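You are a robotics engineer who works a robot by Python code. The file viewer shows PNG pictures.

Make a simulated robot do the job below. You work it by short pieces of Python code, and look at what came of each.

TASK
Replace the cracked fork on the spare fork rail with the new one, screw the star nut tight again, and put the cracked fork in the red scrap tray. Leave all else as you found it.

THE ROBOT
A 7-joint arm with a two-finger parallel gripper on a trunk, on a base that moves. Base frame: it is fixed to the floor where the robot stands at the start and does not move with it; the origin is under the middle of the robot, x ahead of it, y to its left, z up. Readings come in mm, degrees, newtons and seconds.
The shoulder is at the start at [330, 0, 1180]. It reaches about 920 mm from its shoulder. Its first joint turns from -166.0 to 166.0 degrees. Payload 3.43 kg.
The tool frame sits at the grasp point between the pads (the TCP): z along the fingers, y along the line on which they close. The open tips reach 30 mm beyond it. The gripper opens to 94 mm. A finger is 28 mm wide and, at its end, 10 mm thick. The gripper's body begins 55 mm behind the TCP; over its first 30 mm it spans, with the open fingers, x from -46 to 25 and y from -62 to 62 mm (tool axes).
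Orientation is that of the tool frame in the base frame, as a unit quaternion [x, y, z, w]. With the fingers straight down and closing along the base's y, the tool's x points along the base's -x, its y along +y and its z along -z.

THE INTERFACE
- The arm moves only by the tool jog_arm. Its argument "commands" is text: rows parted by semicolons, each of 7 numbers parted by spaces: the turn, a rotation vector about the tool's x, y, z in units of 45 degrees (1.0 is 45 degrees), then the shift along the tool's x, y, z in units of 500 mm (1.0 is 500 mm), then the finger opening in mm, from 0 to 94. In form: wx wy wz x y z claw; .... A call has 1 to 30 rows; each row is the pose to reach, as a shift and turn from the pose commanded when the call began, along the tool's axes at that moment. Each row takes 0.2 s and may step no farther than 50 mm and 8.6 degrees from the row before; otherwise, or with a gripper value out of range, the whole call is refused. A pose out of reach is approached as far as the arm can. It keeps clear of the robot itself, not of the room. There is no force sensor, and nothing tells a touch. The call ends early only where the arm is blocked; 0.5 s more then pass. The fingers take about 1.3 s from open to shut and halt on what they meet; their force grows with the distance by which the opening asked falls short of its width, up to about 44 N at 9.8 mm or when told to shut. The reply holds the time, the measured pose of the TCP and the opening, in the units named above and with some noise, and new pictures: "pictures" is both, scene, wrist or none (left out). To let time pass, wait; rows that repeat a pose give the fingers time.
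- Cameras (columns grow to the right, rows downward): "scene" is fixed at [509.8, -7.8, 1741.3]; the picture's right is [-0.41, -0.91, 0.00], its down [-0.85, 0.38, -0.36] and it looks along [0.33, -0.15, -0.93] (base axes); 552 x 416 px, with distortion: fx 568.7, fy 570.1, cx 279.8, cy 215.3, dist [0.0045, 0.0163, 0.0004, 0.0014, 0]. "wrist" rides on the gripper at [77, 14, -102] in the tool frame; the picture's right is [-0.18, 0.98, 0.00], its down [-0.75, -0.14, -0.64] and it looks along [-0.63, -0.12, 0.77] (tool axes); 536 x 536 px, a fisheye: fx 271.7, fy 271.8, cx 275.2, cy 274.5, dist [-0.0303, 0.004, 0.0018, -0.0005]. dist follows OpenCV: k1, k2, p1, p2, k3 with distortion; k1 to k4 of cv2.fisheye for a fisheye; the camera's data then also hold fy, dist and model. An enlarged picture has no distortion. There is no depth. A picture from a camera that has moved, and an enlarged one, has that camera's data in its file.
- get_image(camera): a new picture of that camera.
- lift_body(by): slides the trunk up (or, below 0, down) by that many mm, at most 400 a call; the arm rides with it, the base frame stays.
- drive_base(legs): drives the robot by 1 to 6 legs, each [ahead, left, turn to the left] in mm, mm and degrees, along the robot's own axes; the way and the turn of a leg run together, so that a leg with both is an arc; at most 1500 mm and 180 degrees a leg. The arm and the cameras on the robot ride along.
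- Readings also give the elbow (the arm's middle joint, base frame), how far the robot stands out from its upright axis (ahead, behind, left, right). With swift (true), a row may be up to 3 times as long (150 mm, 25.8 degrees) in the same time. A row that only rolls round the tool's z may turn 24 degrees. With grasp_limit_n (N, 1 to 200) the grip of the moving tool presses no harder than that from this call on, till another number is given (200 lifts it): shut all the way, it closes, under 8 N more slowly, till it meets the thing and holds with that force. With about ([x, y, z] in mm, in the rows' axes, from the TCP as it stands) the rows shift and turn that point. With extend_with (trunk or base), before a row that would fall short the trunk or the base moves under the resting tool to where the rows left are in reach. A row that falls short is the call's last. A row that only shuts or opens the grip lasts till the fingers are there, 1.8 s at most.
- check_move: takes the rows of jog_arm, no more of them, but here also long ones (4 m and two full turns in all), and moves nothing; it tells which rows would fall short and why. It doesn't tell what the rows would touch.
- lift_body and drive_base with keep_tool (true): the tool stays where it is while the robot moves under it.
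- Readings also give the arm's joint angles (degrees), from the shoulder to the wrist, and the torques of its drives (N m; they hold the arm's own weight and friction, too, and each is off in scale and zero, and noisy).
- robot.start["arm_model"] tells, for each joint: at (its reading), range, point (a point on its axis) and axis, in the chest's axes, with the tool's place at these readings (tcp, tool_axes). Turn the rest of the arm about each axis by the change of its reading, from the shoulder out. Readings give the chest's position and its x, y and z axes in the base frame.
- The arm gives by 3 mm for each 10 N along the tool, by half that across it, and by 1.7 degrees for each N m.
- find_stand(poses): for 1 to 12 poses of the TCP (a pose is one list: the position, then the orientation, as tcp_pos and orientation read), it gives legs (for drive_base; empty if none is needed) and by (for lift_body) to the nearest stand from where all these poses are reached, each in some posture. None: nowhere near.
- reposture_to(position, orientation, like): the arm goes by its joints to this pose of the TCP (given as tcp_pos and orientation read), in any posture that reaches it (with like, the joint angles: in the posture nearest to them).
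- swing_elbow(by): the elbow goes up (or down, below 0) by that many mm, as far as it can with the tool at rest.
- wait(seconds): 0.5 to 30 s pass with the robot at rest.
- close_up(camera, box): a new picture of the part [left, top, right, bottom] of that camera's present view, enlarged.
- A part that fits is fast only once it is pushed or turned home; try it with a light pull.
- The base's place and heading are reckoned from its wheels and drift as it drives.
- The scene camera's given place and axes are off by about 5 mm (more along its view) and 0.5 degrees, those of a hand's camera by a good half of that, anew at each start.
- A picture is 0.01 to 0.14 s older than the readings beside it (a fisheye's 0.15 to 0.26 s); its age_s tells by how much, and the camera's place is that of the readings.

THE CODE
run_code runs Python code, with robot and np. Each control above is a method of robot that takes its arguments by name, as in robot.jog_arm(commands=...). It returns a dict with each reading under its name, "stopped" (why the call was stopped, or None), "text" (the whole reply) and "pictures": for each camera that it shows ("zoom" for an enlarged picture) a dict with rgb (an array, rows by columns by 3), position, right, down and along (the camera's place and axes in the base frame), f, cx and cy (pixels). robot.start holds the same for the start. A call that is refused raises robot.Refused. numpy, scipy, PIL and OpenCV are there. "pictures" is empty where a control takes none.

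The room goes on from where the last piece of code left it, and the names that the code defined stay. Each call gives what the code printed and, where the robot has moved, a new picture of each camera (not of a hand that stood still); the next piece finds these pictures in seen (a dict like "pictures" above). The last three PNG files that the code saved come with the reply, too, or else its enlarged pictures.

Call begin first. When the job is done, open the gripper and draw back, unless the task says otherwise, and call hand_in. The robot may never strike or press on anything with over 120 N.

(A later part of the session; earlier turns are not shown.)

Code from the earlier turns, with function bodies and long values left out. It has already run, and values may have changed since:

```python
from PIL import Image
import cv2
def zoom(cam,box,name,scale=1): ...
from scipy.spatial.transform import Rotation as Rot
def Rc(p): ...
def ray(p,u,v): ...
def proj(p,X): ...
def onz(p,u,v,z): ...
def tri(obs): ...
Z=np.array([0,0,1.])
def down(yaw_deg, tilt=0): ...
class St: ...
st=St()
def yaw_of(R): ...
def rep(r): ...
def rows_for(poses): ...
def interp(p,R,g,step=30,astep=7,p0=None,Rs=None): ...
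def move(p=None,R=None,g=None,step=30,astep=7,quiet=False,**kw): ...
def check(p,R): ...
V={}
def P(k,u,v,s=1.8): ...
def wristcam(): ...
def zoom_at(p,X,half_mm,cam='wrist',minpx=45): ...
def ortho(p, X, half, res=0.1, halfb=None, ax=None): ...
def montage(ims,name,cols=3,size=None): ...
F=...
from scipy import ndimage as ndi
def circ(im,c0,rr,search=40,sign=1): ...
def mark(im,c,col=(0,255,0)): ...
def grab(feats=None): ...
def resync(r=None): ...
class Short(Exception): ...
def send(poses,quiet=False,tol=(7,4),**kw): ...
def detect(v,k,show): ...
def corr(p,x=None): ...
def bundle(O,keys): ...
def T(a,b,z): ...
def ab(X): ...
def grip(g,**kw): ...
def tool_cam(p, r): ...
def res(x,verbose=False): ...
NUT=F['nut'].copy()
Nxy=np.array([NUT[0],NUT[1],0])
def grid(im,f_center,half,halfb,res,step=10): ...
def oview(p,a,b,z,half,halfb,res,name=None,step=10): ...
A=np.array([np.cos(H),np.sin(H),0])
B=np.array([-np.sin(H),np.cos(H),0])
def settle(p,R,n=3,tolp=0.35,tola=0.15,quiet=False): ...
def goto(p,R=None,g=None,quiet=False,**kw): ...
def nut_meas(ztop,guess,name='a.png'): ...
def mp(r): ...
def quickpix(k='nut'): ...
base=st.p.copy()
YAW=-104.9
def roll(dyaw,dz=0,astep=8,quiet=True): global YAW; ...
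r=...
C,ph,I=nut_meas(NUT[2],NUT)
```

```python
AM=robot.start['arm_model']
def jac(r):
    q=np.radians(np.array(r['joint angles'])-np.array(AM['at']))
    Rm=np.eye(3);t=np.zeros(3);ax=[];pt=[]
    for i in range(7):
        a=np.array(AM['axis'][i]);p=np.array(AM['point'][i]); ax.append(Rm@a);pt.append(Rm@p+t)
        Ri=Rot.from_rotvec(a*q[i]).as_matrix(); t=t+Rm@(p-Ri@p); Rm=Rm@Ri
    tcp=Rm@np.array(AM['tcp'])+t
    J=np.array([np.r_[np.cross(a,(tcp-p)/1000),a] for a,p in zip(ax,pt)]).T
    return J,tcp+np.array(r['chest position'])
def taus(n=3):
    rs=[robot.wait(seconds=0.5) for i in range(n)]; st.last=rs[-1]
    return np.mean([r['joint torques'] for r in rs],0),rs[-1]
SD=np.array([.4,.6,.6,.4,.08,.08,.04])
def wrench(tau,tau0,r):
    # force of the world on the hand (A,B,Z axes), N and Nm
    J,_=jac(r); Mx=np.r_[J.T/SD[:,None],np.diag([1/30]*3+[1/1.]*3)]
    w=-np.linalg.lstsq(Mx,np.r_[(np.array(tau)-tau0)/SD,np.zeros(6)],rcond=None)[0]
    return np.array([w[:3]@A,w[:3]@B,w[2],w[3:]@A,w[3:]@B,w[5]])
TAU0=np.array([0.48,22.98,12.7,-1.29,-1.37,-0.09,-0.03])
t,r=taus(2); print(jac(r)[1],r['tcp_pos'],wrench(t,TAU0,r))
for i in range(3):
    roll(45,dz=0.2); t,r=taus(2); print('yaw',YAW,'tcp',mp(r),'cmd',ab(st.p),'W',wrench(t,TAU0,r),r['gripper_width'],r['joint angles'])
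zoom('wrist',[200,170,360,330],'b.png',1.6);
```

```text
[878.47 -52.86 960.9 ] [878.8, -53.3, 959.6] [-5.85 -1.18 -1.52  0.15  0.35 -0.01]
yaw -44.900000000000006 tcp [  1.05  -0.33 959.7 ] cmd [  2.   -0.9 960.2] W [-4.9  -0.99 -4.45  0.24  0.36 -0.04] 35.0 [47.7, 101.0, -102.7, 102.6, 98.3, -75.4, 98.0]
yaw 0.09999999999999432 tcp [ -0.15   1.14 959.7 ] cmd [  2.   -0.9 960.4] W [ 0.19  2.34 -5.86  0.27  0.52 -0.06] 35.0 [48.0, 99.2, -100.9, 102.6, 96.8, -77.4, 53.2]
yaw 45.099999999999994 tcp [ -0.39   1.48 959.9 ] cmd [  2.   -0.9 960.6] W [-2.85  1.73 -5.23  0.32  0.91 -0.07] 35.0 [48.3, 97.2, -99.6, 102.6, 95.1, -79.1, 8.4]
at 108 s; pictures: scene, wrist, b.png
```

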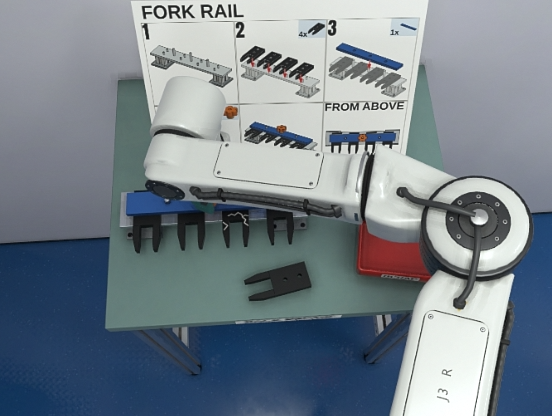

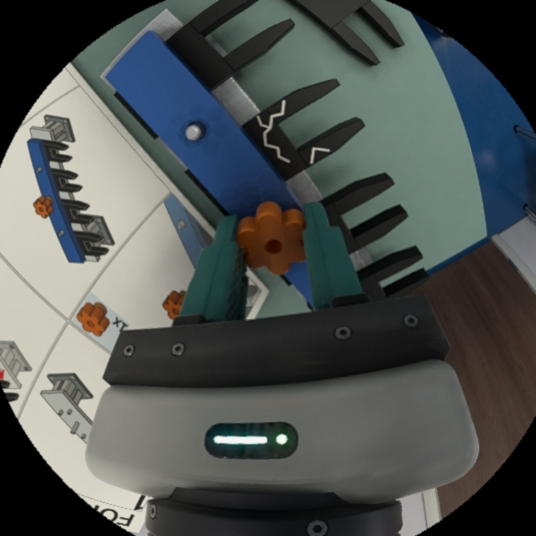

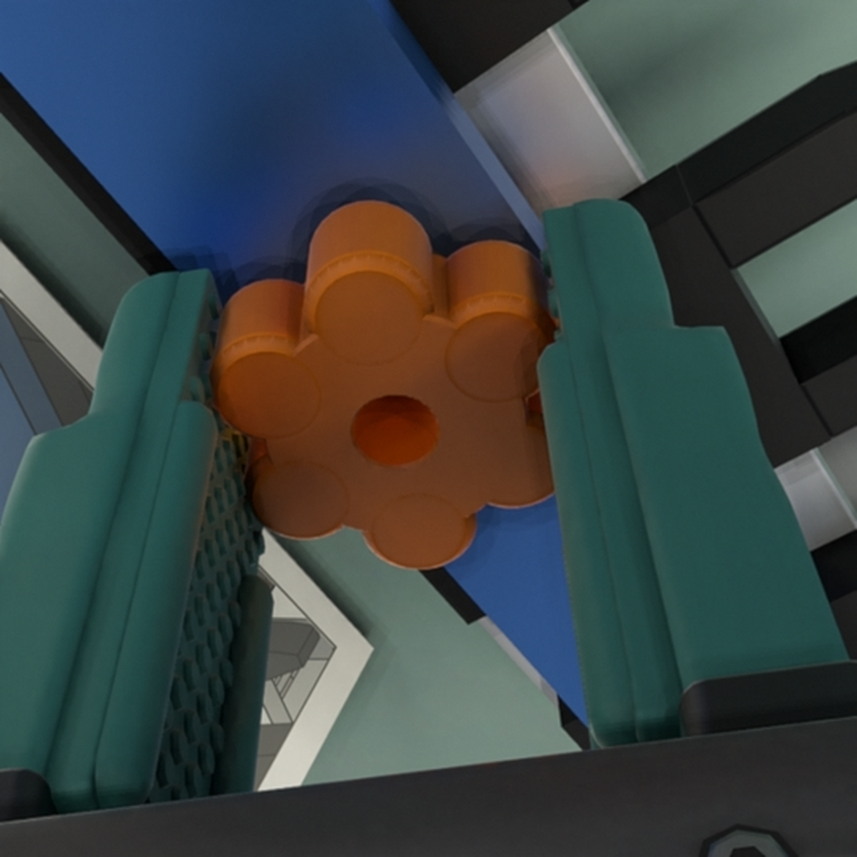

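```python
move(st.p-A*1.0+B*0.8,quiet=True)
for i in range(3):
    roll(50,dz=0.2); t,r=taus(2); print('yaw',YAW,'tcp',mp(r),'cmd',ab(st.p),'W',wrench(t,TAU0,r),r['gripper_width'],r['joint angles'])
TURNED=300
zoom('wrist',[200,170,360,330],'b.png',1.6);
```

```text
yaw 95.1 tcp [  0.31   0.78 961.6 ] cmd [  1.   -0.1 960.8] W [ 1.44  2.75 -4.31  0.25  0.59 -0.03] 35.0 [48.6, 96.3, -98.5, 102.8, 94.3, -80.3, -41.2]
yaw 145.1 tcp [  0.     0.45 961.8 ] cmd [  1.   -0.1 961. ] W [ 1.59 -0.52 -5.86 -0.11  0.79  0.07] 35.0 [48.8, 94.5, -97.5, 102.9, 92.8, -81.7, -91.1]
yaw 195.1 tcp [  0.13  -1.31 960.7 ] cmd [  1.   -0.1 961.2] W [-0.17  0.65 -5.15 -0.14  1.23 -0.04] 35.0 [48.9, 92.6, -96.7, 102.8, 91.0, -83.0, -141.1]
at 117 s; pictures: scene, wrist, b.png
```

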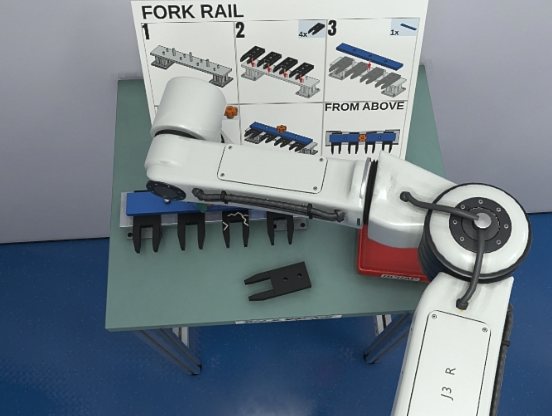

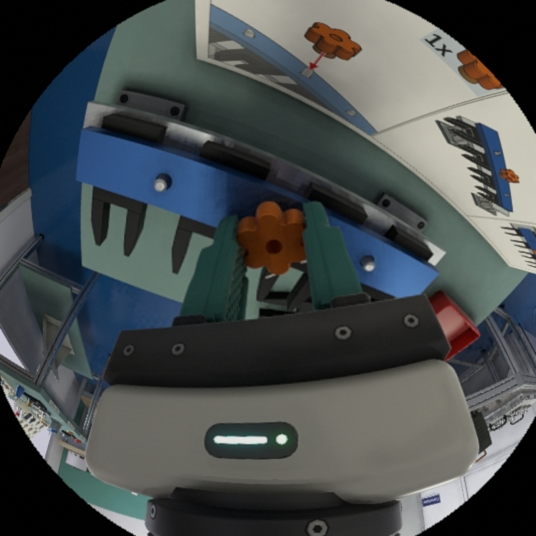

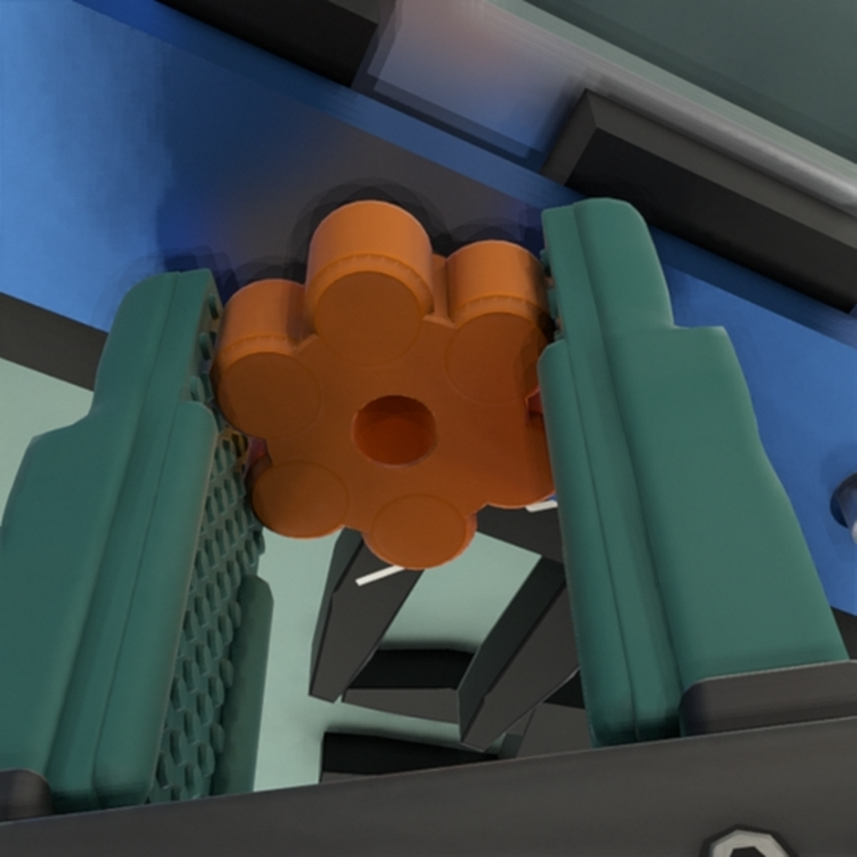

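```python
def pulltest(d=3):
    t0,r0=taus(2); w0=wristcam()
    move(st.p+Z*d,quiet=True); t1,r1=taus(2); w1=wristcam()
    W=wrench(t1,t0,r1); print('pull: dz',round(r1['tcp_pos'][2]-r0['tcp_pos'][2],2),'dW',W)
    return W,w0,w1
W,w0,w1=pulltest(3)
move(st.p-Z*3,quiet=True)
r=grip(60)
t,r=taus(2); print(t, wrench(t,TAU0,r))
```

```text
pull: dz 0.0 dW [ 0.48  0.51 -7.9   0.1  -0.23  0.  ]
t121.4 tcp [879.5 -53.5 962. ] err [ 0.26 -0.53  0.8 ] rot err [-0.2  -0.26 -0.17] yaw -165.1 g 60.1 stop: None
   q [48.9, 92.6, -96.6, 102.7, 90.8, -83.0, -141.2] tau [0.6, 22.41, 13.49, -0.15, -1.4, -0.06, 0.01]
[ 0.53 22.58 13.47 -0.26 -1.4  -0.11 -0.01] [ 3.9   0.95 -0.8  -0.19  0.78  0.02]
at 122 s; pictures: scene, wrist
```

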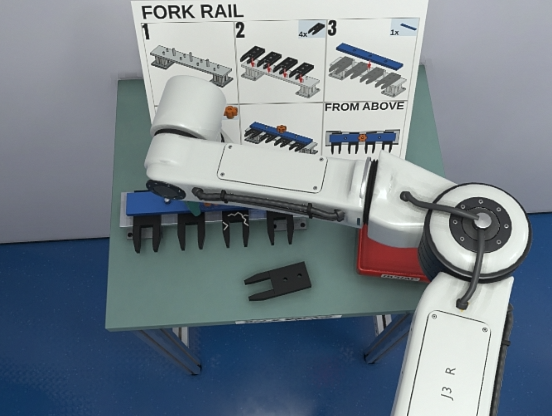

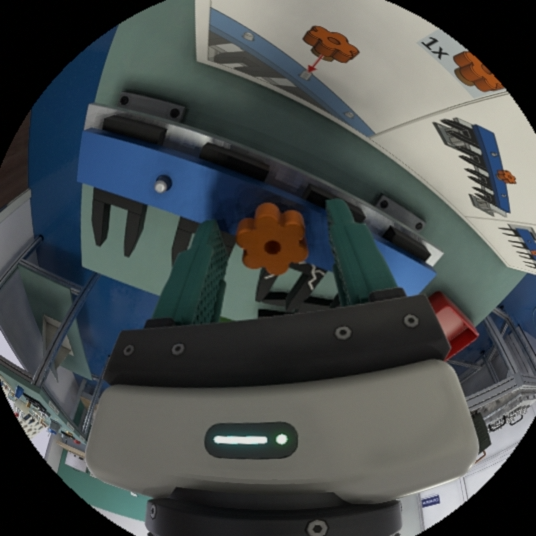

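```python
def rewind(to):
    global YAW
    d=to-YAW; n=int(np.ceil(abs(d)/20)); R1=st.R
    ps=[(st.p.copy(),Rot.from_euler('z',d*i/n,degrees=True)*R1,st.g) for i in range(1,n+1)]
    for i in range(0,n,7): r=send(ps[i:i+7],quiet=True)
    YAW=to; r=robot.wait(seconds=0.6); st.last=r; return r
def dowel_meas(bb,z=931.):
    w=corr(wristcam()); X=T(0,bb,z); zz=corr(zoom_at(w,X,20)); im,f=ortho(zz,X,12); return im,f
r=rewind(-104.9); rep(r)
C,ph,I=nut_meas(NUT[2]+1.2,NUT); print('nut rel tcp',ab(C)-mp(r))
im,f=dowel_meas(70); Image.fromarray(im).resize((720,720),Image.LANCZOS).save('b.png')
```

```text
t127.8 tcp [877.2 -52.9 961.9] err [-2.04  0.07  0.7 ] rot err [-0.29 -0.37 -0.37] yaw -105.3 g 60.1 stop: None
   q [49.3, 81.6, -88.2, 102.8, 81.7, -93.6, 158.4] tau [0.56, 22.53, 13.34, 1.31, -1.38, -0.08, -0.07]
nut centre [878.91 -53.08 948.65] ab [  0.73  -0.32 948.65] hole r 4.38 lobe phase from A 36.0 rc,rl [13.48  5.79] cost 2.80
nut rel tcp [  1.66   0.43 -13.25]
at 128 s; pictures: scene, wrist, a.png, b.png
```

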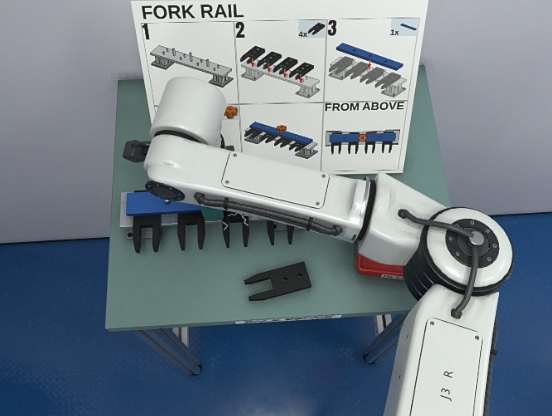

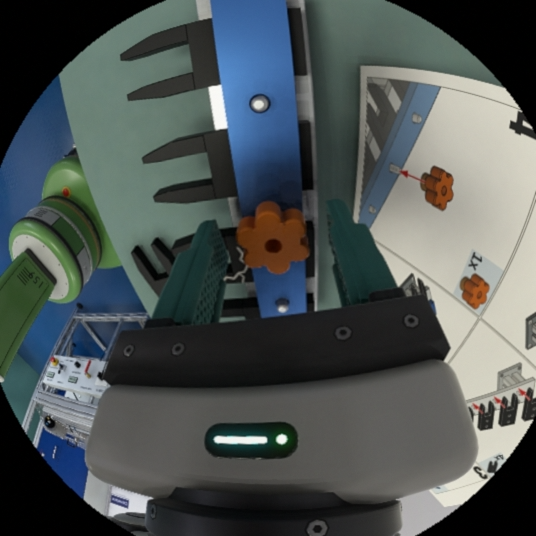

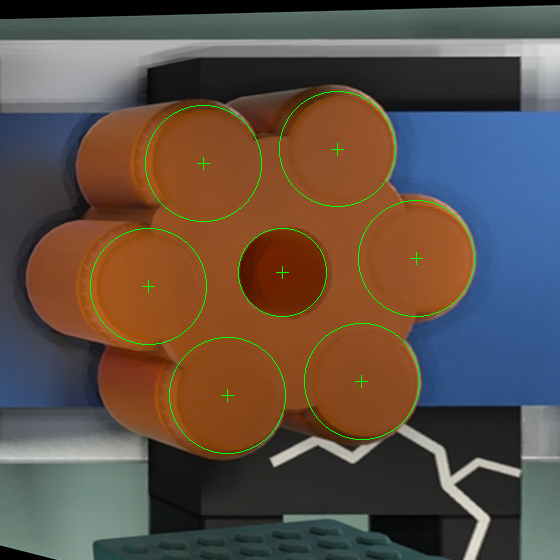

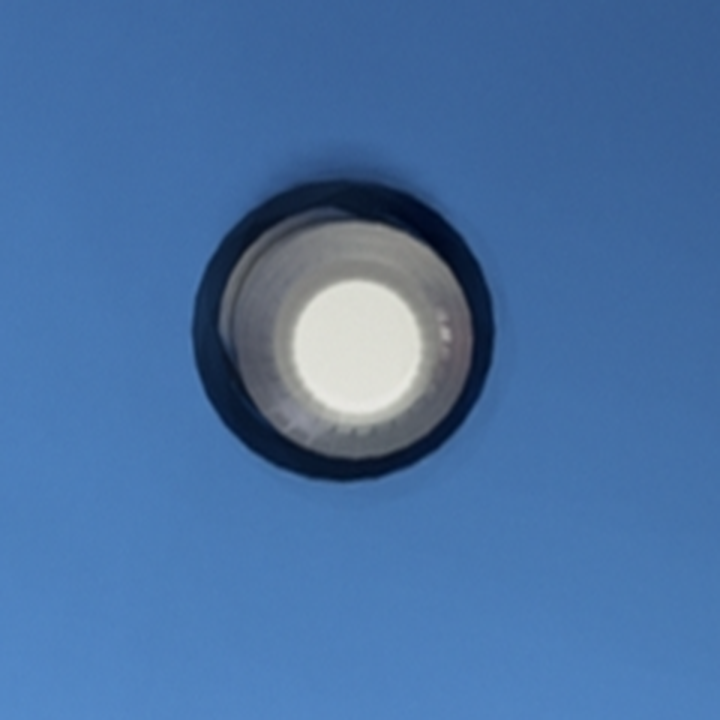

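```python
def stroke_out(nsub=3,pitch=1.5):
    global TURNED,TAU0
    TAU0,r=taus(2)
    zn=NUT[2]+TURNED/360*pitch
    C,ph,I=nut_meas(zn,NUT,None); d=ab(C)-mp(r); print('rel',d,'elbow',r['elbow'])
    if np.hypot(d[0],d[1])>1.0: move(st.p+(A*d[0]+B*d[1])*0.6,quiet=True)
    grip(0)
    for i in range(nsub):
        roll(100,dz=pitch*100/360); TURNED+=100
        t,r=taus(1); print('TURNED',TURNED,'tcp',mp(r),'cmd',ab(st.p),'W',wrench(t,TAU0,r),r['gripper_width'])
        W,w0,w1=pulltest(3)
        if W[2]>-4: print('maybe free'); return True
        move(st.p-Z*3,quiet=True)
    return False
free=stroke_out()
```

```text
nut centre [878.93 -53.09 948.7 ] ab [  0.75  -0.32 948.7 ] hole r 4.38 lobe phase from A 35.9 rc,rl [13.46  5.81] cost 2.89
rel [  1.59   0.4  -13.2 ] elbow [598.4, -252.1, 1153.4]
t131.4 tcp [877.8 -52.7 962.5] err [-2.41  0.38  1.3 ] rot err [-0.18 -0.14 -0.37] yaw -105.3 g 35.2 stop: None
   q [49.0, 81.6, -88.1, 102.5, 81.9, -93.8, 158.3] tau [0.64, 22.64, 13.65, 0.51, -2.41, 0.38, -0.05]
TURNED 400 tcp [ -1.06  -0.7  962.6 ] cmd [  1.95   0.14 961.62] W [-7.42 -1.37  2.31  0.28 -0.16 -0.07] 35.2
pull: dz 0.0 dW [ 0.43  0.39 -7.32  0.08 -0.2   0.02]
TURNED 500 tcp [  0.44  -0.98 962.8 ] cmd [  1.95   0.14 962.03] W [-2.19 -1.66  3.66 -0.17 -0.05  0.02] 35.2
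pull: dz 0.0 dW [  0.29   1.44 -11.22   0.29  -0.16  -0.02]
TURNED 600 tcp [  1.29   0.73 964.2 ] cmd [  1.95   0.14 962.45] W [-5.25 -1.35  0.95  0.29 -0.82  0.03] 35.2
pull: dz 0.0 dW [-0.74 -0.08 -9.7  -0.01  0.04 -0.05]
at 152 s; pictures: scene, wrist, 357_zoom.png
```

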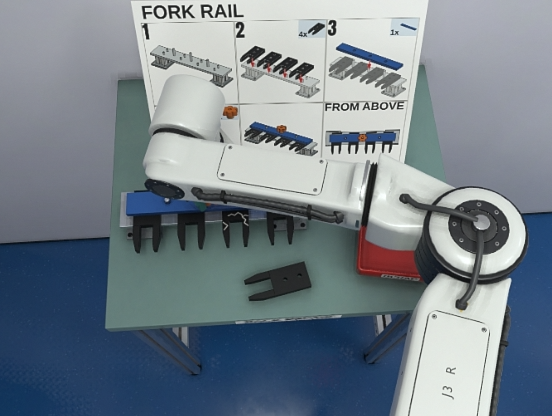

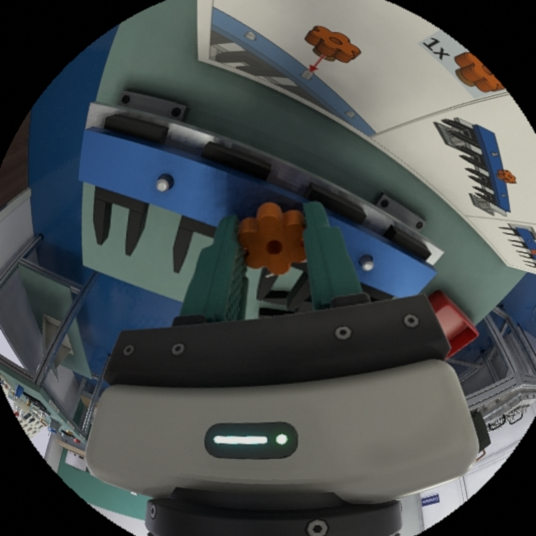

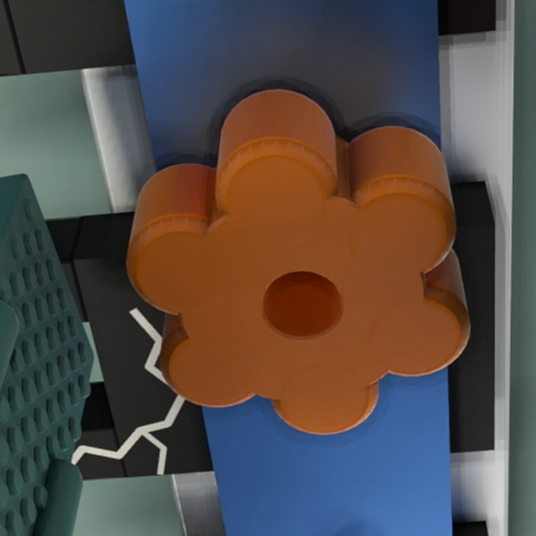

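```python
grip(60); r=rewind(-104.9); rep(r)
free=stroke_out(pitch=1.8)
```

```text
t153.3 tcp [879.3 -52.4 962. ] err [-0.91  0.68 -0.45] rot err [-0.13  0.1  -0.28] yaw -165.2 g 59.9 stop: None
   q [49.0, 90.2, -95.0, 102.4, 89.1, -85.2, -141.4] tau [0.41, 22.58, 13.54, 0.02, -1.4, -0.11, 0.03]
t158.6 tcp [879.6 -52.1 963. ] err [-0.61  0.98  0.55] rot err [-0.25 -0.05 -0.05] yaw -105.0 g 59.9 stop: None
   q [49.0, 87.5, -91.4, 102.5, 87.1, -89.4, 158.4] tau [0.43, 23.12, 13.62, 0.66, -1.39, -0.04, -0.04]
nut centre [877.69 -52.2  950.45] ab [ -0.72   0.07 950.45] hole r 4.35 lobe phase from A 35.8 rc,rl [13.32  5.79] cost 3.03
rel [ -1.75  -0.77 -12.55] elbow [602.3, -259.0, 1174.6]
t161.8 tcp [877.9 -52.8 962.4] err [-1.17  0.35 -0.05] rot err [-0.09 -0.07 -0.21] yaw -105.1 g 35.0 stop: None
   q [49.2, 89.4, -91.8, 102.9, 88.9, -88.4, 158.7] tau [0.46, 22.27, 13.13, -0.03, -1.56, 0.07, -0.04]
TURNED 700 tcp [ -0.55  -0.93 962.8 ] cmd [  0.9   -0.32 962.95] W [-2.53  1.72  1.38  0.3  -0.41 -0.11] 35.0
pull: dz 0.0 dW [ 0.45  0.41 -8.26 -0.04 -0.06  0.06]
TURNED 800 tcp [  0.38  -0.26 963.8 ] cmd [  0.9   -0.32 963.45] W [-3.07  0.07 -5.4   0.22 -0.2  -0.05] 35.0
pull: dz 0.1 dW [ 0.63  1.56 -7.86  0.29 -0.22 -0.03]
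TURNED 900 tcp [  0.55   0.13 964.2 ] cmd [  0.9   -0.32 963.95] W [-3.14  1.62 -3.42  0.43 -0.2  -0.02] 35.0
pull: dz 0.0 dW [ 0.6   0.21 -7.96  0.07 -0.17  0.01]
at 183 s; pictures: scene, wrist, 404_zoom.png
```

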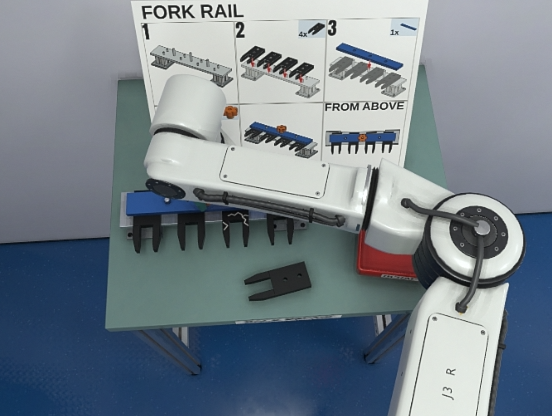

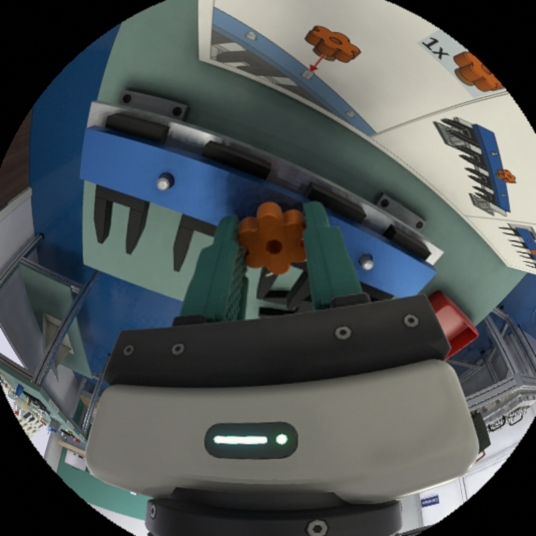

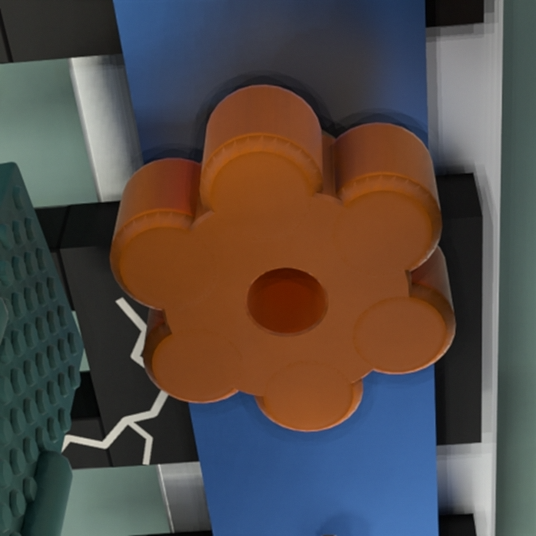

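```python
grip(60); r=rewind(-104.9); rep(r)
free=stroke_out(pitch=1.5)
```

```text
t184.2 tcp [877.8 -53.7 964.7] err [-1.27 -0.55  0.75] rot err [ 0.02 -0.11 -0.15] yaw -165.1 g 60.2 stop: None
   q [49.5, 87.9, -92.4, 102.8, 87.5, -88.0, -141.6] tau [0.28, 22.18, 13.39, 0.55, -1.43, -0.09, -0.05]
t189.3 tcp [879.  -53.7 965.5] err [-0.07 -0.55  1.55] rot err [ 0.    0.   -0.21] yaw -105.1 g 60.2 stop: None
   q [49.1, 81.3, -86.1, 102.5, 82.4, -95.8, 157.9] tau [0.49, 22.48, 13.24, 1.54, -1.38, -0.04, -0.09]
nut centre [878.32 -52.17 951.2 ] ab [ -0.14   0.32 951.2 ] hole r 4.38 lobe phase from A 35.8 rc,rl [13.34  5.8 ] cost 2.92
rel [ -1.21   1.28 -14.3 ] elbow [598.6, -251.3, 1144.9]
t192.3 tcp [877.4 -52.9 965.2] err [-1.26 -0.73  1.25] rot err [-0.11 -0.23 -0.05] yaw -105.0 g 34.9 stop: None
   q [49.1, 81.3, -86.2, 102.9, 81.9, -95.6, 158.3] tau [1.06, 21.71, 12.07, 1.44, -0.85, -0.79, -0.03]
TURNED 1000 tcp [ -0.86  -0.94 965.6 ] cmd [  0.18   0.44 964.37] W [4.23 1.63 3.   0.22 0.08 0.13] 34.9
pull: dz 0.0 dW [-2.42  0.03 -7.59  0.14 -0.   -0.01]
TURNED 1100 tcp [ -0.8   -1.67 965.4 ] cmd [  0.18   0.44 964.78] W [ 2.42  0.43  0.43 -0.26 -0.28 -0.02] 34.9
pull: dz 0.0 dW [ -0.02   1.55 -11.59   0.71  -1.03  -0.07]
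TURNED 1200 tcp [ -0.68  -1.41 965.8 ] cmd [  0.18   0.44 965.2 ] W [ 0.67  1.83 -1.76  0.11 -0.69 -0.03] 34.9
pull: dz 0.0 dW [ 1.16  0.53 -5.28  0.02  0.01 -0.  ]
at 212 s; pictures: scene, wrist, 451_zoom.png
```

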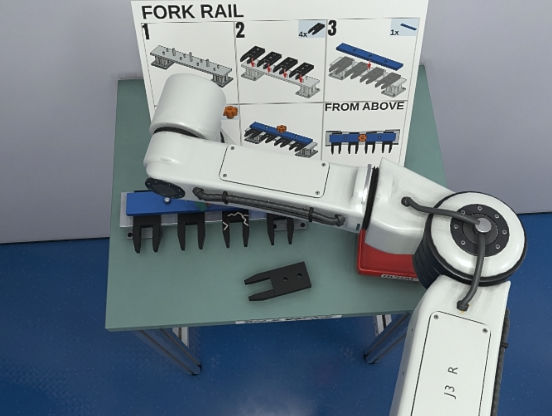

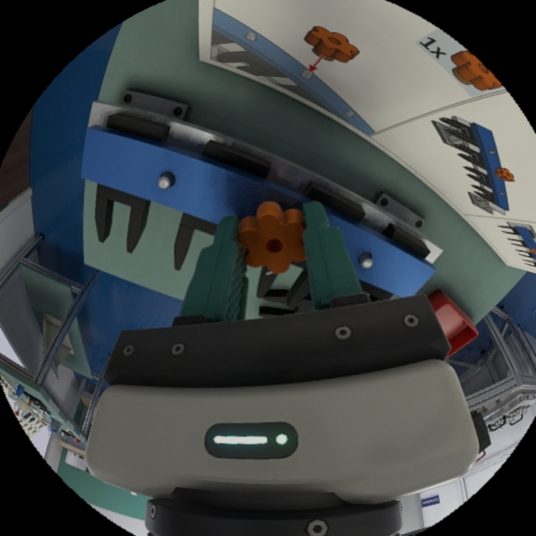

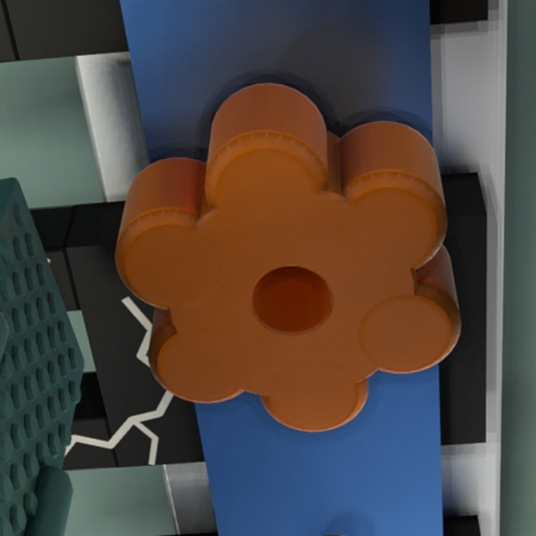

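```python
grip(60); r=rewind(-104.9); rep(r)
free=stroke_out(pitch=1.5)
```

```text
t213.9 tcp [878.2 -54.2 965.6] err [-0.46 -2.03  0.4 ] rot err [ 0.11  0.02 -0.15] yaw -165.1 g 60.2 stop: None
   q [49.4, 86.5, -93.0, 102.5, 85.9, -87.7, -141.6] tau [0.88, 22.24, 13.42, 0.53, -1.47, -0.07, 0.0]
t219.0 tcp [878.  -51.2 966.1] err [-0.66  0.97  0.9 ] rot err [ 0.02  0.16 -0.37] yaw -105.3 g 60.2 stop: None
   q [48.4, 76.3, -82.9, 102.3, 77.9, -99.7, 157.3] tau [0.49, 22.19, 12.76, 2.11, -1.39, -0.08, -0.05]
nut centre [878.69 -53.66 952.45] ab [  0.73  -0.94 952.45] hole r 4.40 lobe phase from A 35.9 rc,rl [13.47  5.83] cost 2.65
rel [  1.48  -1.97 -13.65] elbow [597.4, -245.6, 1125.2]
t222.2 tcp [878.1 -52.  966.1] err [-0.97  1.59  0.9 ] rot err [ 0.02  0.16 -0.37] yaw -105.3 g 35.3 stop: None
   q [48.5, 76.2, -82.9, 102.2, 77.9, -99.8, 157.1] tau [0.39, 23.31, 13.96, 1.85, -1.91, 0.15, -0.01]
TURNED 1300 tcp [ -0.41   0.41 966.4 ] cmd [  1.06  -0.74 965.62] W [-3.25  1.71 -2.05  0.37 -0.43 -0.04] 35.3
pull: dz 0.0 dW [ 1.1   0.92 -8.13  0.59 -0.31  0.09]
TURNED 1400 tcp [ -0.54   0.46 966.7 ] cmd [  1.06  -0.74 966.03] W [-2.79  2.72 -2.46  0.47 -1.04 -0.04] 35.3
pull: dz 0.0 dW [-4.14 -2.02 -7.3  -0.04 -0.35 -0.04]
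TURNED 1500 tcp [ -0.61  -0.2  967.8 ] cmd [  1.06  -0.74 966.45] W [-8.01  0.71  0.38  0.78 -1.33  0.02] 35.3
pull: dz 4.0 dW [ 0.88 -2.18 -1.06 -0.43 -0.08  0.04]
maybe free
at 242 s; pictures: scene, wrist, 498_zoom.png
```

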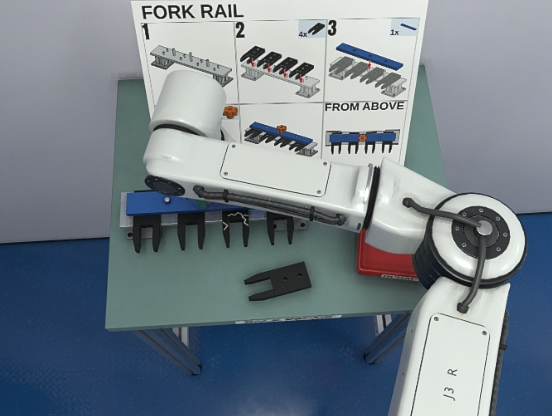

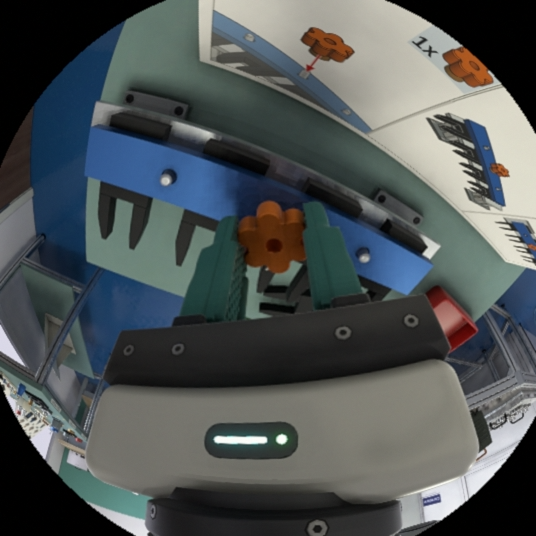

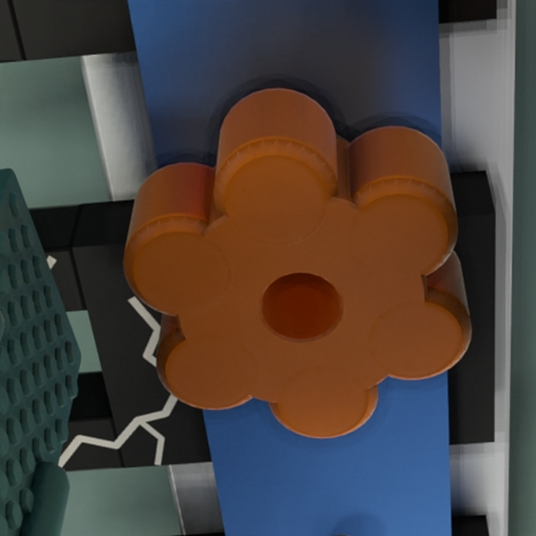

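```python
NUT_FREE=dict(z=967.8,cmd=ab(st.p),yaw=YAW)
t0,r=taus(2)
for dz in (4,4,6,10):
    move(st.p+Z*dz,quiet=True,step=4); t,r=taus(1); print(mp(r),wrench(t,t0,r))
move(T(0,0,1020),quiet=True,step=10)
r=rewind(69.3); rep(r); print(r['elbow'])
NUTHELD=zoom('wrist',[200,170,360,330],'b.png',1.6); NUTHELD_T=tool_cam(corr(NUTHELD),r)
```

```text
[  1.24  -1.97 975.6 ] [-0.49 -0.01  0.29  0.12 -0.1  -0.01]
[  0.29  -1.15 978.5 ] [-0.88 -0.24  0.39  0.04 -0.14  0.03]
[ -0.26  -0.82 985.8 ] [ 0.28  0.19  0.72 -0.03  0.1   0.02]
[  1.19  -3.27 993.4 ] [ 0.05 -0.23  0.42  0.04  0.02  0.01]
t251.2 tcp [ 876.2  -50.4 1021.6] err [-2.14  2.12  1.6 ] rot err [-0.28 -0.2  -0.49] yaw 68.8 g 35.3 stop: None
   q [49.3, 92.2, -89.0, 103.4, 92.0, -90.5, -14.7] tau [0.68, 23.03, 13.99, 0.29, -1.4, -0.22, 0.05]
[598.4, -255.1, 1222.0]
at 251 s; pictures: scene, wrist, b.png
```

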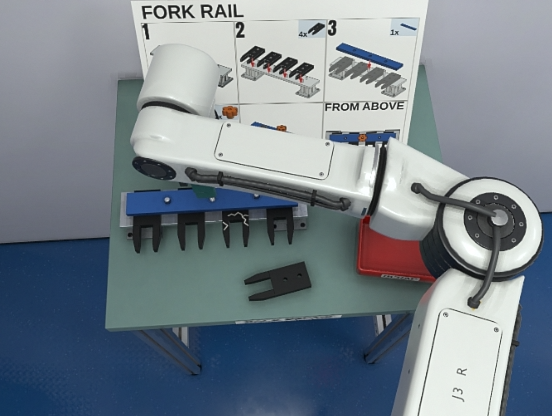

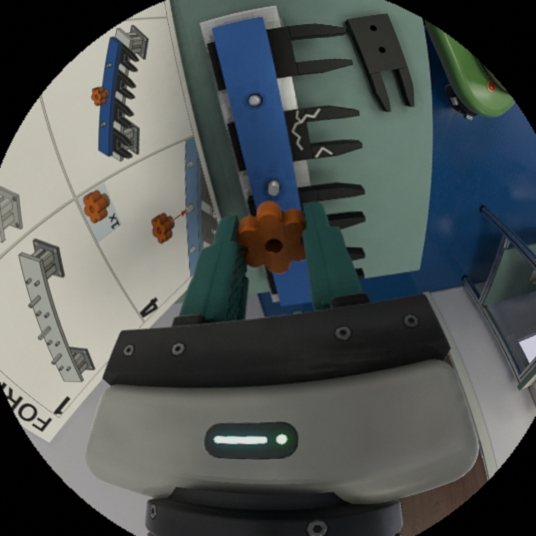

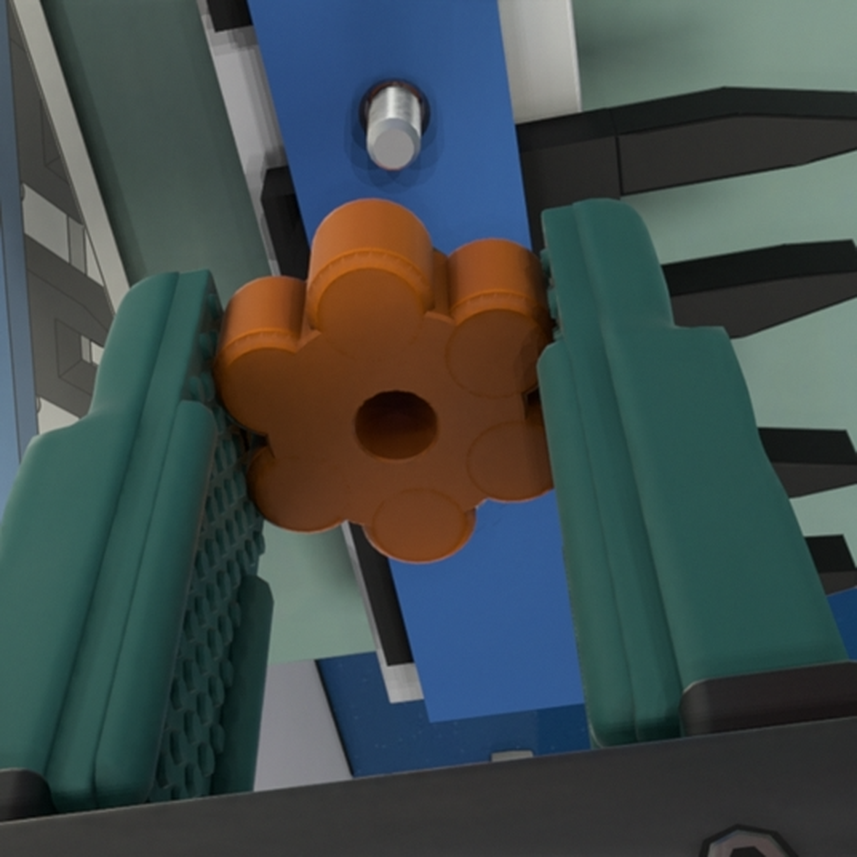

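```python
NP=T(-25,-190,0)
check(NP+Z*890,st.R)
move(NP+Z*1020,quiet=True); move(NP+Z*910,step=15); print(st.last['elbow'])
r=robot.wait(seconds=0.5)
```

```text
every row is in reach
t255.0 tcp [ 785.9 -221.1  909. ] err [-1.89  0.32 -1.  ] rot err [-0.28 -0.2  -0.49] yaw 68.8 g 35.3 stop: None
   q [74.3, 84.3, -98.4, 112.0, 81.1, -84.5, -30.2] tau [0.73, 20.64, 13.44, 1.45, -1.55, -0.01, -0.05]
[465.8, -346.1, 1153.0]
at 256 s; pictures: scene, wrist
```

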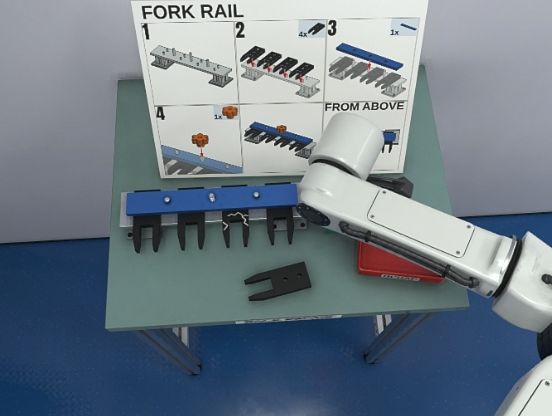

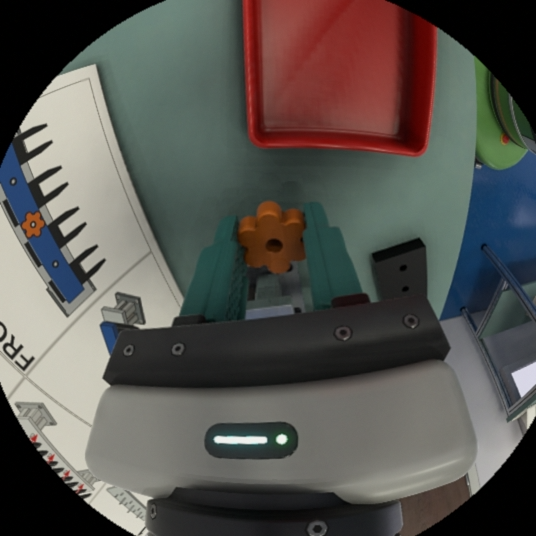

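```python
def descend(zmin,step=1.5,fth=3.5,t0=None,verbose=True,n=2):
    if t0 is None: t0,r=taus(3)
    while st.p[2]-step>=zmin-1e-6:
        move(st.p-Z*step,quiet=True); t,r=taus(n); W=wrench(t,t0,r)
        if verbose: print('cmd z %.1f'%st.p[2],'tcp',mp(r),'W',W)
        if W[2]>fth: return True,r,t0
    return False,r,t0
move(NP+Z*898,step=6,quiet=True)
hit,r,t0=descend(884)
```

```text
cmd z 896.5 tcp [ -26.25 -191.2   896.3 ] W [ 0.01  0.29  0.79 -0.01  0.05 -0.02]
cmd z 895.0 tcp [ -27.92 -190.44  896.1 ] W [ 0.72  0.23  0.18 -0.04  0.15 -0.01]
cmd z 893.5 tcp [ -26.84 -190.78  894.  ] W [ 0.76  0.12  0.24 -0.03  0.17 -0.01]
cmd z 892.0 tcp [ -27.27 -191.05  893.3 ] W [ 0.67  0.18  0.34 -0.04  0.18 -0.02]
cmd z 890.5 tcp [ -26.67 -190.08  890.9 ] W [ 0.55  0.43  0.34 -0.08  0.12  0.  ]
cmd z 889.0 tcp [ -28.38 -190.93  889.2 ] W [ 0.21  0.09  0.42 -0.01  0.05 -0.01]
cmd z 887.5 tcp [ -28.25 -190.99  888.8 ] W [ 0.53  0.16  3.91 -0.1   0.21 -0.02]
at 269 s; pictures: scene, wrist
```

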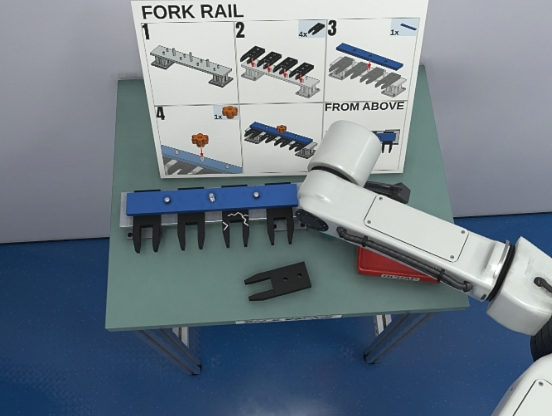

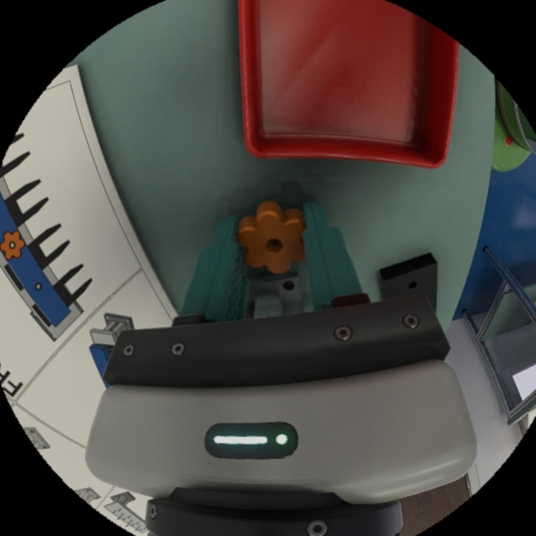

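```python
print(r['elbow'])
NUT_PARK=dict(cmd=st.p.copy(),meas=np.array(r['tcp_pos']),R=st.R)
move(st.p+Z*0.7,quiet=True)
r=grip(42); r=grip(60)
NUTREL=zoom('wrist',[200,170,360,330],'b.png',1.6)
move(NP+Z*990,step=15,quiet=True)
move(T(0,0,1000),down(69.3),g=60); r=robot.wait(seconds=0.5); print(r['elbow'])
```

```text
[467.3, -340.7, 1136.1]
t270.4 tcp [ 784.7 -221.4  889.1] err [-3.09  0.02  0.9 ] rot err [-0.28 -0.2  -0.49] yaw 68.8 g 42.1 stop: None
   q [74.0, 82.5, -100.0, 111.0, 79.0, -83.5, -30.5] tau [0.69, 20.72, 12.89, 1.35, -1.4, -0.11, -0.04]
t272.0 tcp [ 786.2 -222.8  889.4] err [-1.59 -1.38  1.2 ] rot err [-0.28 -0.2  -0.49] yaw 68.8 g 60.0 stop: None
   q [74.0, 82.5, -100.0, 111.0, 79.0, -83.5, -30.6] tau [0.53, 20.77, 13.1, 1.14, -1.4, -0.13, -0.02]
t276.2 tcp [875.3 -52.5 998.3] err [-3.04  0.02 -1.7 ] rot err [-0.35 -0.1  -0.4 ] yaw 68.9 g 60.0 stop: None
   q [49.5, 89.5, -88.8, 103.6, 89.5, -91.5, -14.8] tau [0.79, 21.55, 13.06, -0.01, -1.51, -0.18, 0.02]
[594.8, -258.4, 1196.3]
at 277 s; pictures: scene, wrist, b.png
```

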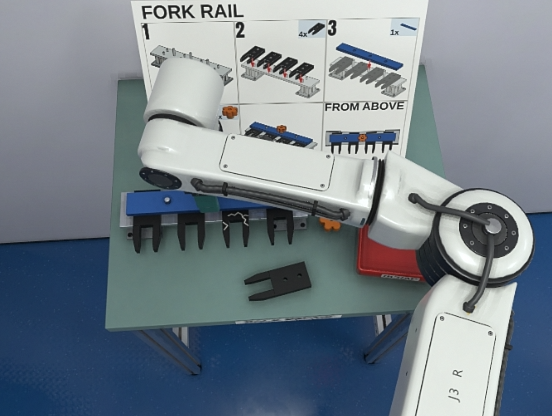

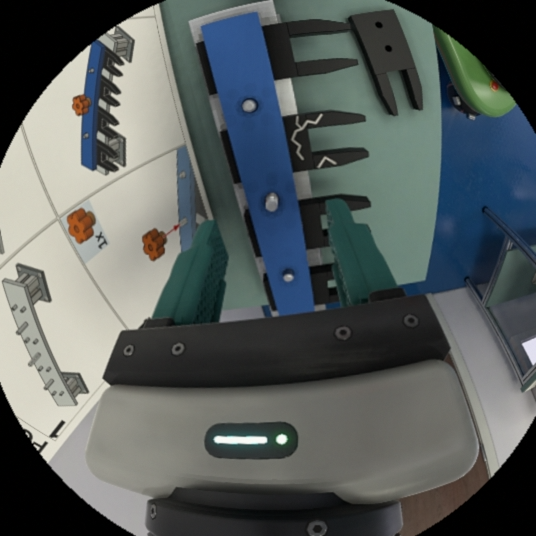

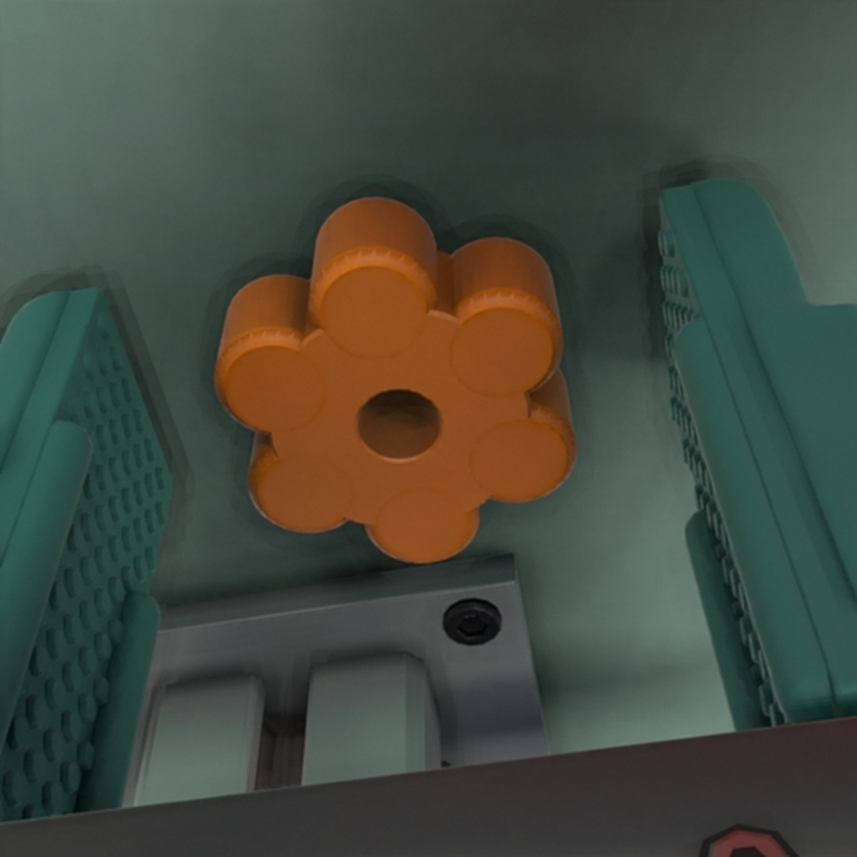

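```python
cf=corr(V['front'])
def on_a(p,u,v,a,s=1.8):
    o,d=ray(p,(u+.5)/s-.5,(v+.5)/s-.5); t=(a-(o-Nxy)@A)/(d@A); return ab(o+d*t)
print('crotch top/bottom',on_a(cf,650,596,-34),on_a(cf,645,551,-34))
print('tip top/bottom',on_a(cf,557,475,-75.7),on_a(cf,554,422,-75.7))
print('bar top/bottom',on_a(cf,650,686,-18),on_a(cf,648,642,-18))
w=corr(wristcam()); z=corr(zoom('wrist',[200,60,370,300],'a.png',1.6))
oview(z,0,-30,922,50,110,0.18,'b.png');
```

```text
crotch top/bottom [-34.    36.69 910.47] [-34.    37.48 899.6 ]
tip top/bottom [-75.7   21.71 910.8 ] [-75.7   22.63 898.87]
bar top/bottom [-18.    34.6  921.53] [-18.    35.88 911.23]
at 277 s; pictures: a.png, b.png
```

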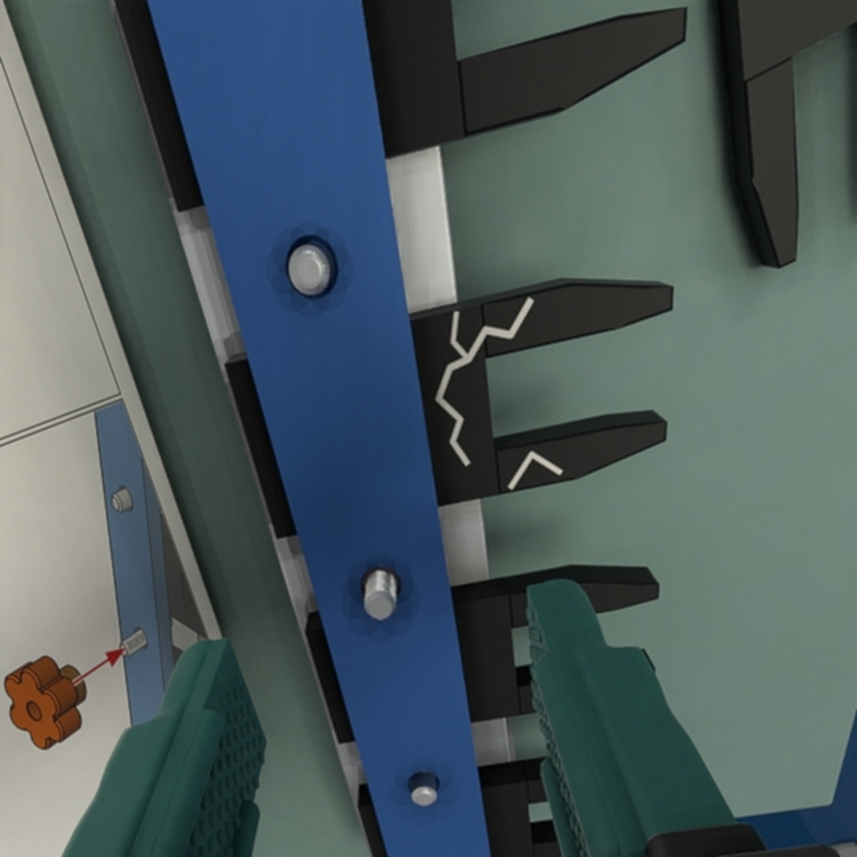

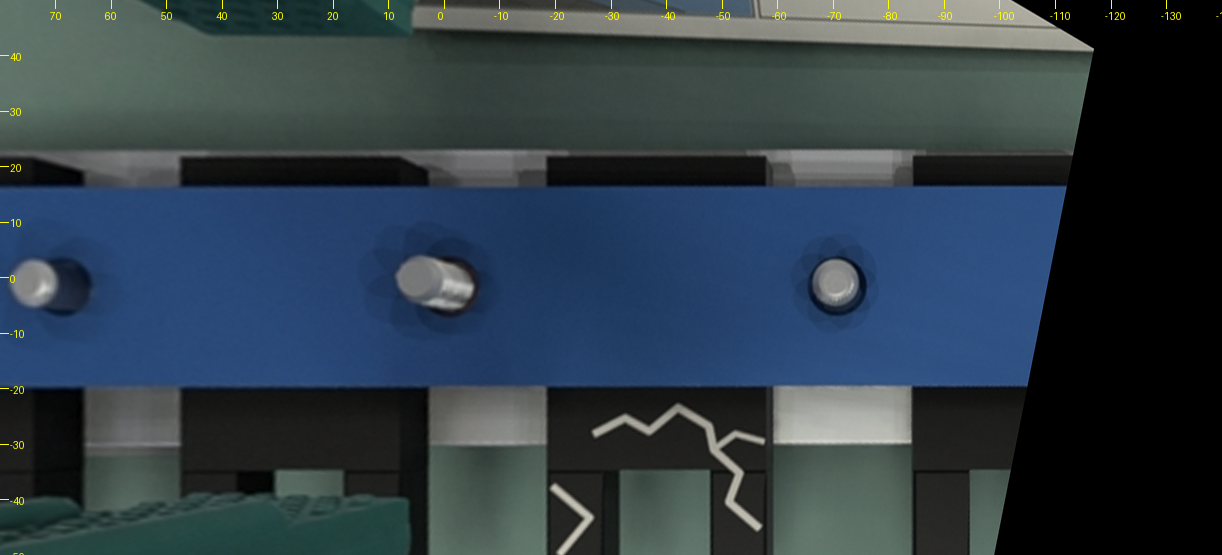

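```python
move(T(0.8,0,965),down(69.6),g=56,step=10,quiet=True); r=robot.wait(seconds=0.6); rep(r)
def bar_meas(ztop,name='b.png',R=None):
    # holes of the bar, rectified at its top face
    w=corr(wristcam()); out={};ims=[]
    for bb in (-70,0):
        X=T(0,bb,ztop) if R is None else R(bb)
        z=corr(zoom_at(w,X,24)); im,f=ortho(z,X,24)
        out[bb]=(im,f); ims.append(grid(im,X,24,24,0.1,5))
    montage(ims[::-1],name); return out
def bar_edges(im,f,cols=(10,60)):
    hsv=cv2.cvtColor(im,cv2.COLOR_RGB2HSV).astype(float)
    res=[]
    for c0 in cols:
        pr=(im[:,c0:c0+30,2].astype(float)-im[:,c0:c0+30,0]).mean(1); g=np.gradient(ndi.gaussian_filter1d(pr,1.5))
        i1=np.argmax(g[:200]); i2=280+np.argmin(g[280:])
        res.append((ab(f(c0+15,i1)),ab(f(c0+15,i2))))
    return res
o=bar_meas(921.5)
for bb in o:
    for e1,e2 in bar_edges(*o[bb],cols=(30,400)): print(bb,e1,e2,'mid a %.2f width %.2f'%((e1[0]+e2[0])/2,e1[0]-e2[0]))
print(mp(r))
```

```text
t278.5 tcp [878.  -54.7 963.9] err [-1.09 -1.89 -1.1 ] rot err [-0.19 -0.13 -0.12] yaw 69.5 g 56.1 stop: None
   q [49.4, 88.5, -91.8, 103.2, 87.9, -88.8, -15.5] tau [0.78, 22.38, 13.26, 0.59, -1.41, -0.15, -0.02]
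-70 [ 18.25 -50.55 921.5 ] [-18.15 -50.55 921.5 ] mid a 0.05 width 36.40
-70 [ 18.15 -87.55 921.5 ] [-18.25 -87.55 921.5 ] mid a -0.05 width 36.40
0 [ 18.25  19.45 921.5 ] [-18.15  19.45 921.5 ] mid a 0.05 width 36.40
0 [ 18.15 -17.55 921.5 ] [-18.15 -17.55 921.5 ] mid a 0.00 width 36.30
[  0.45  -2.16 963.9 ]
at 279 s; pictures: scene, wrist, b.png
```

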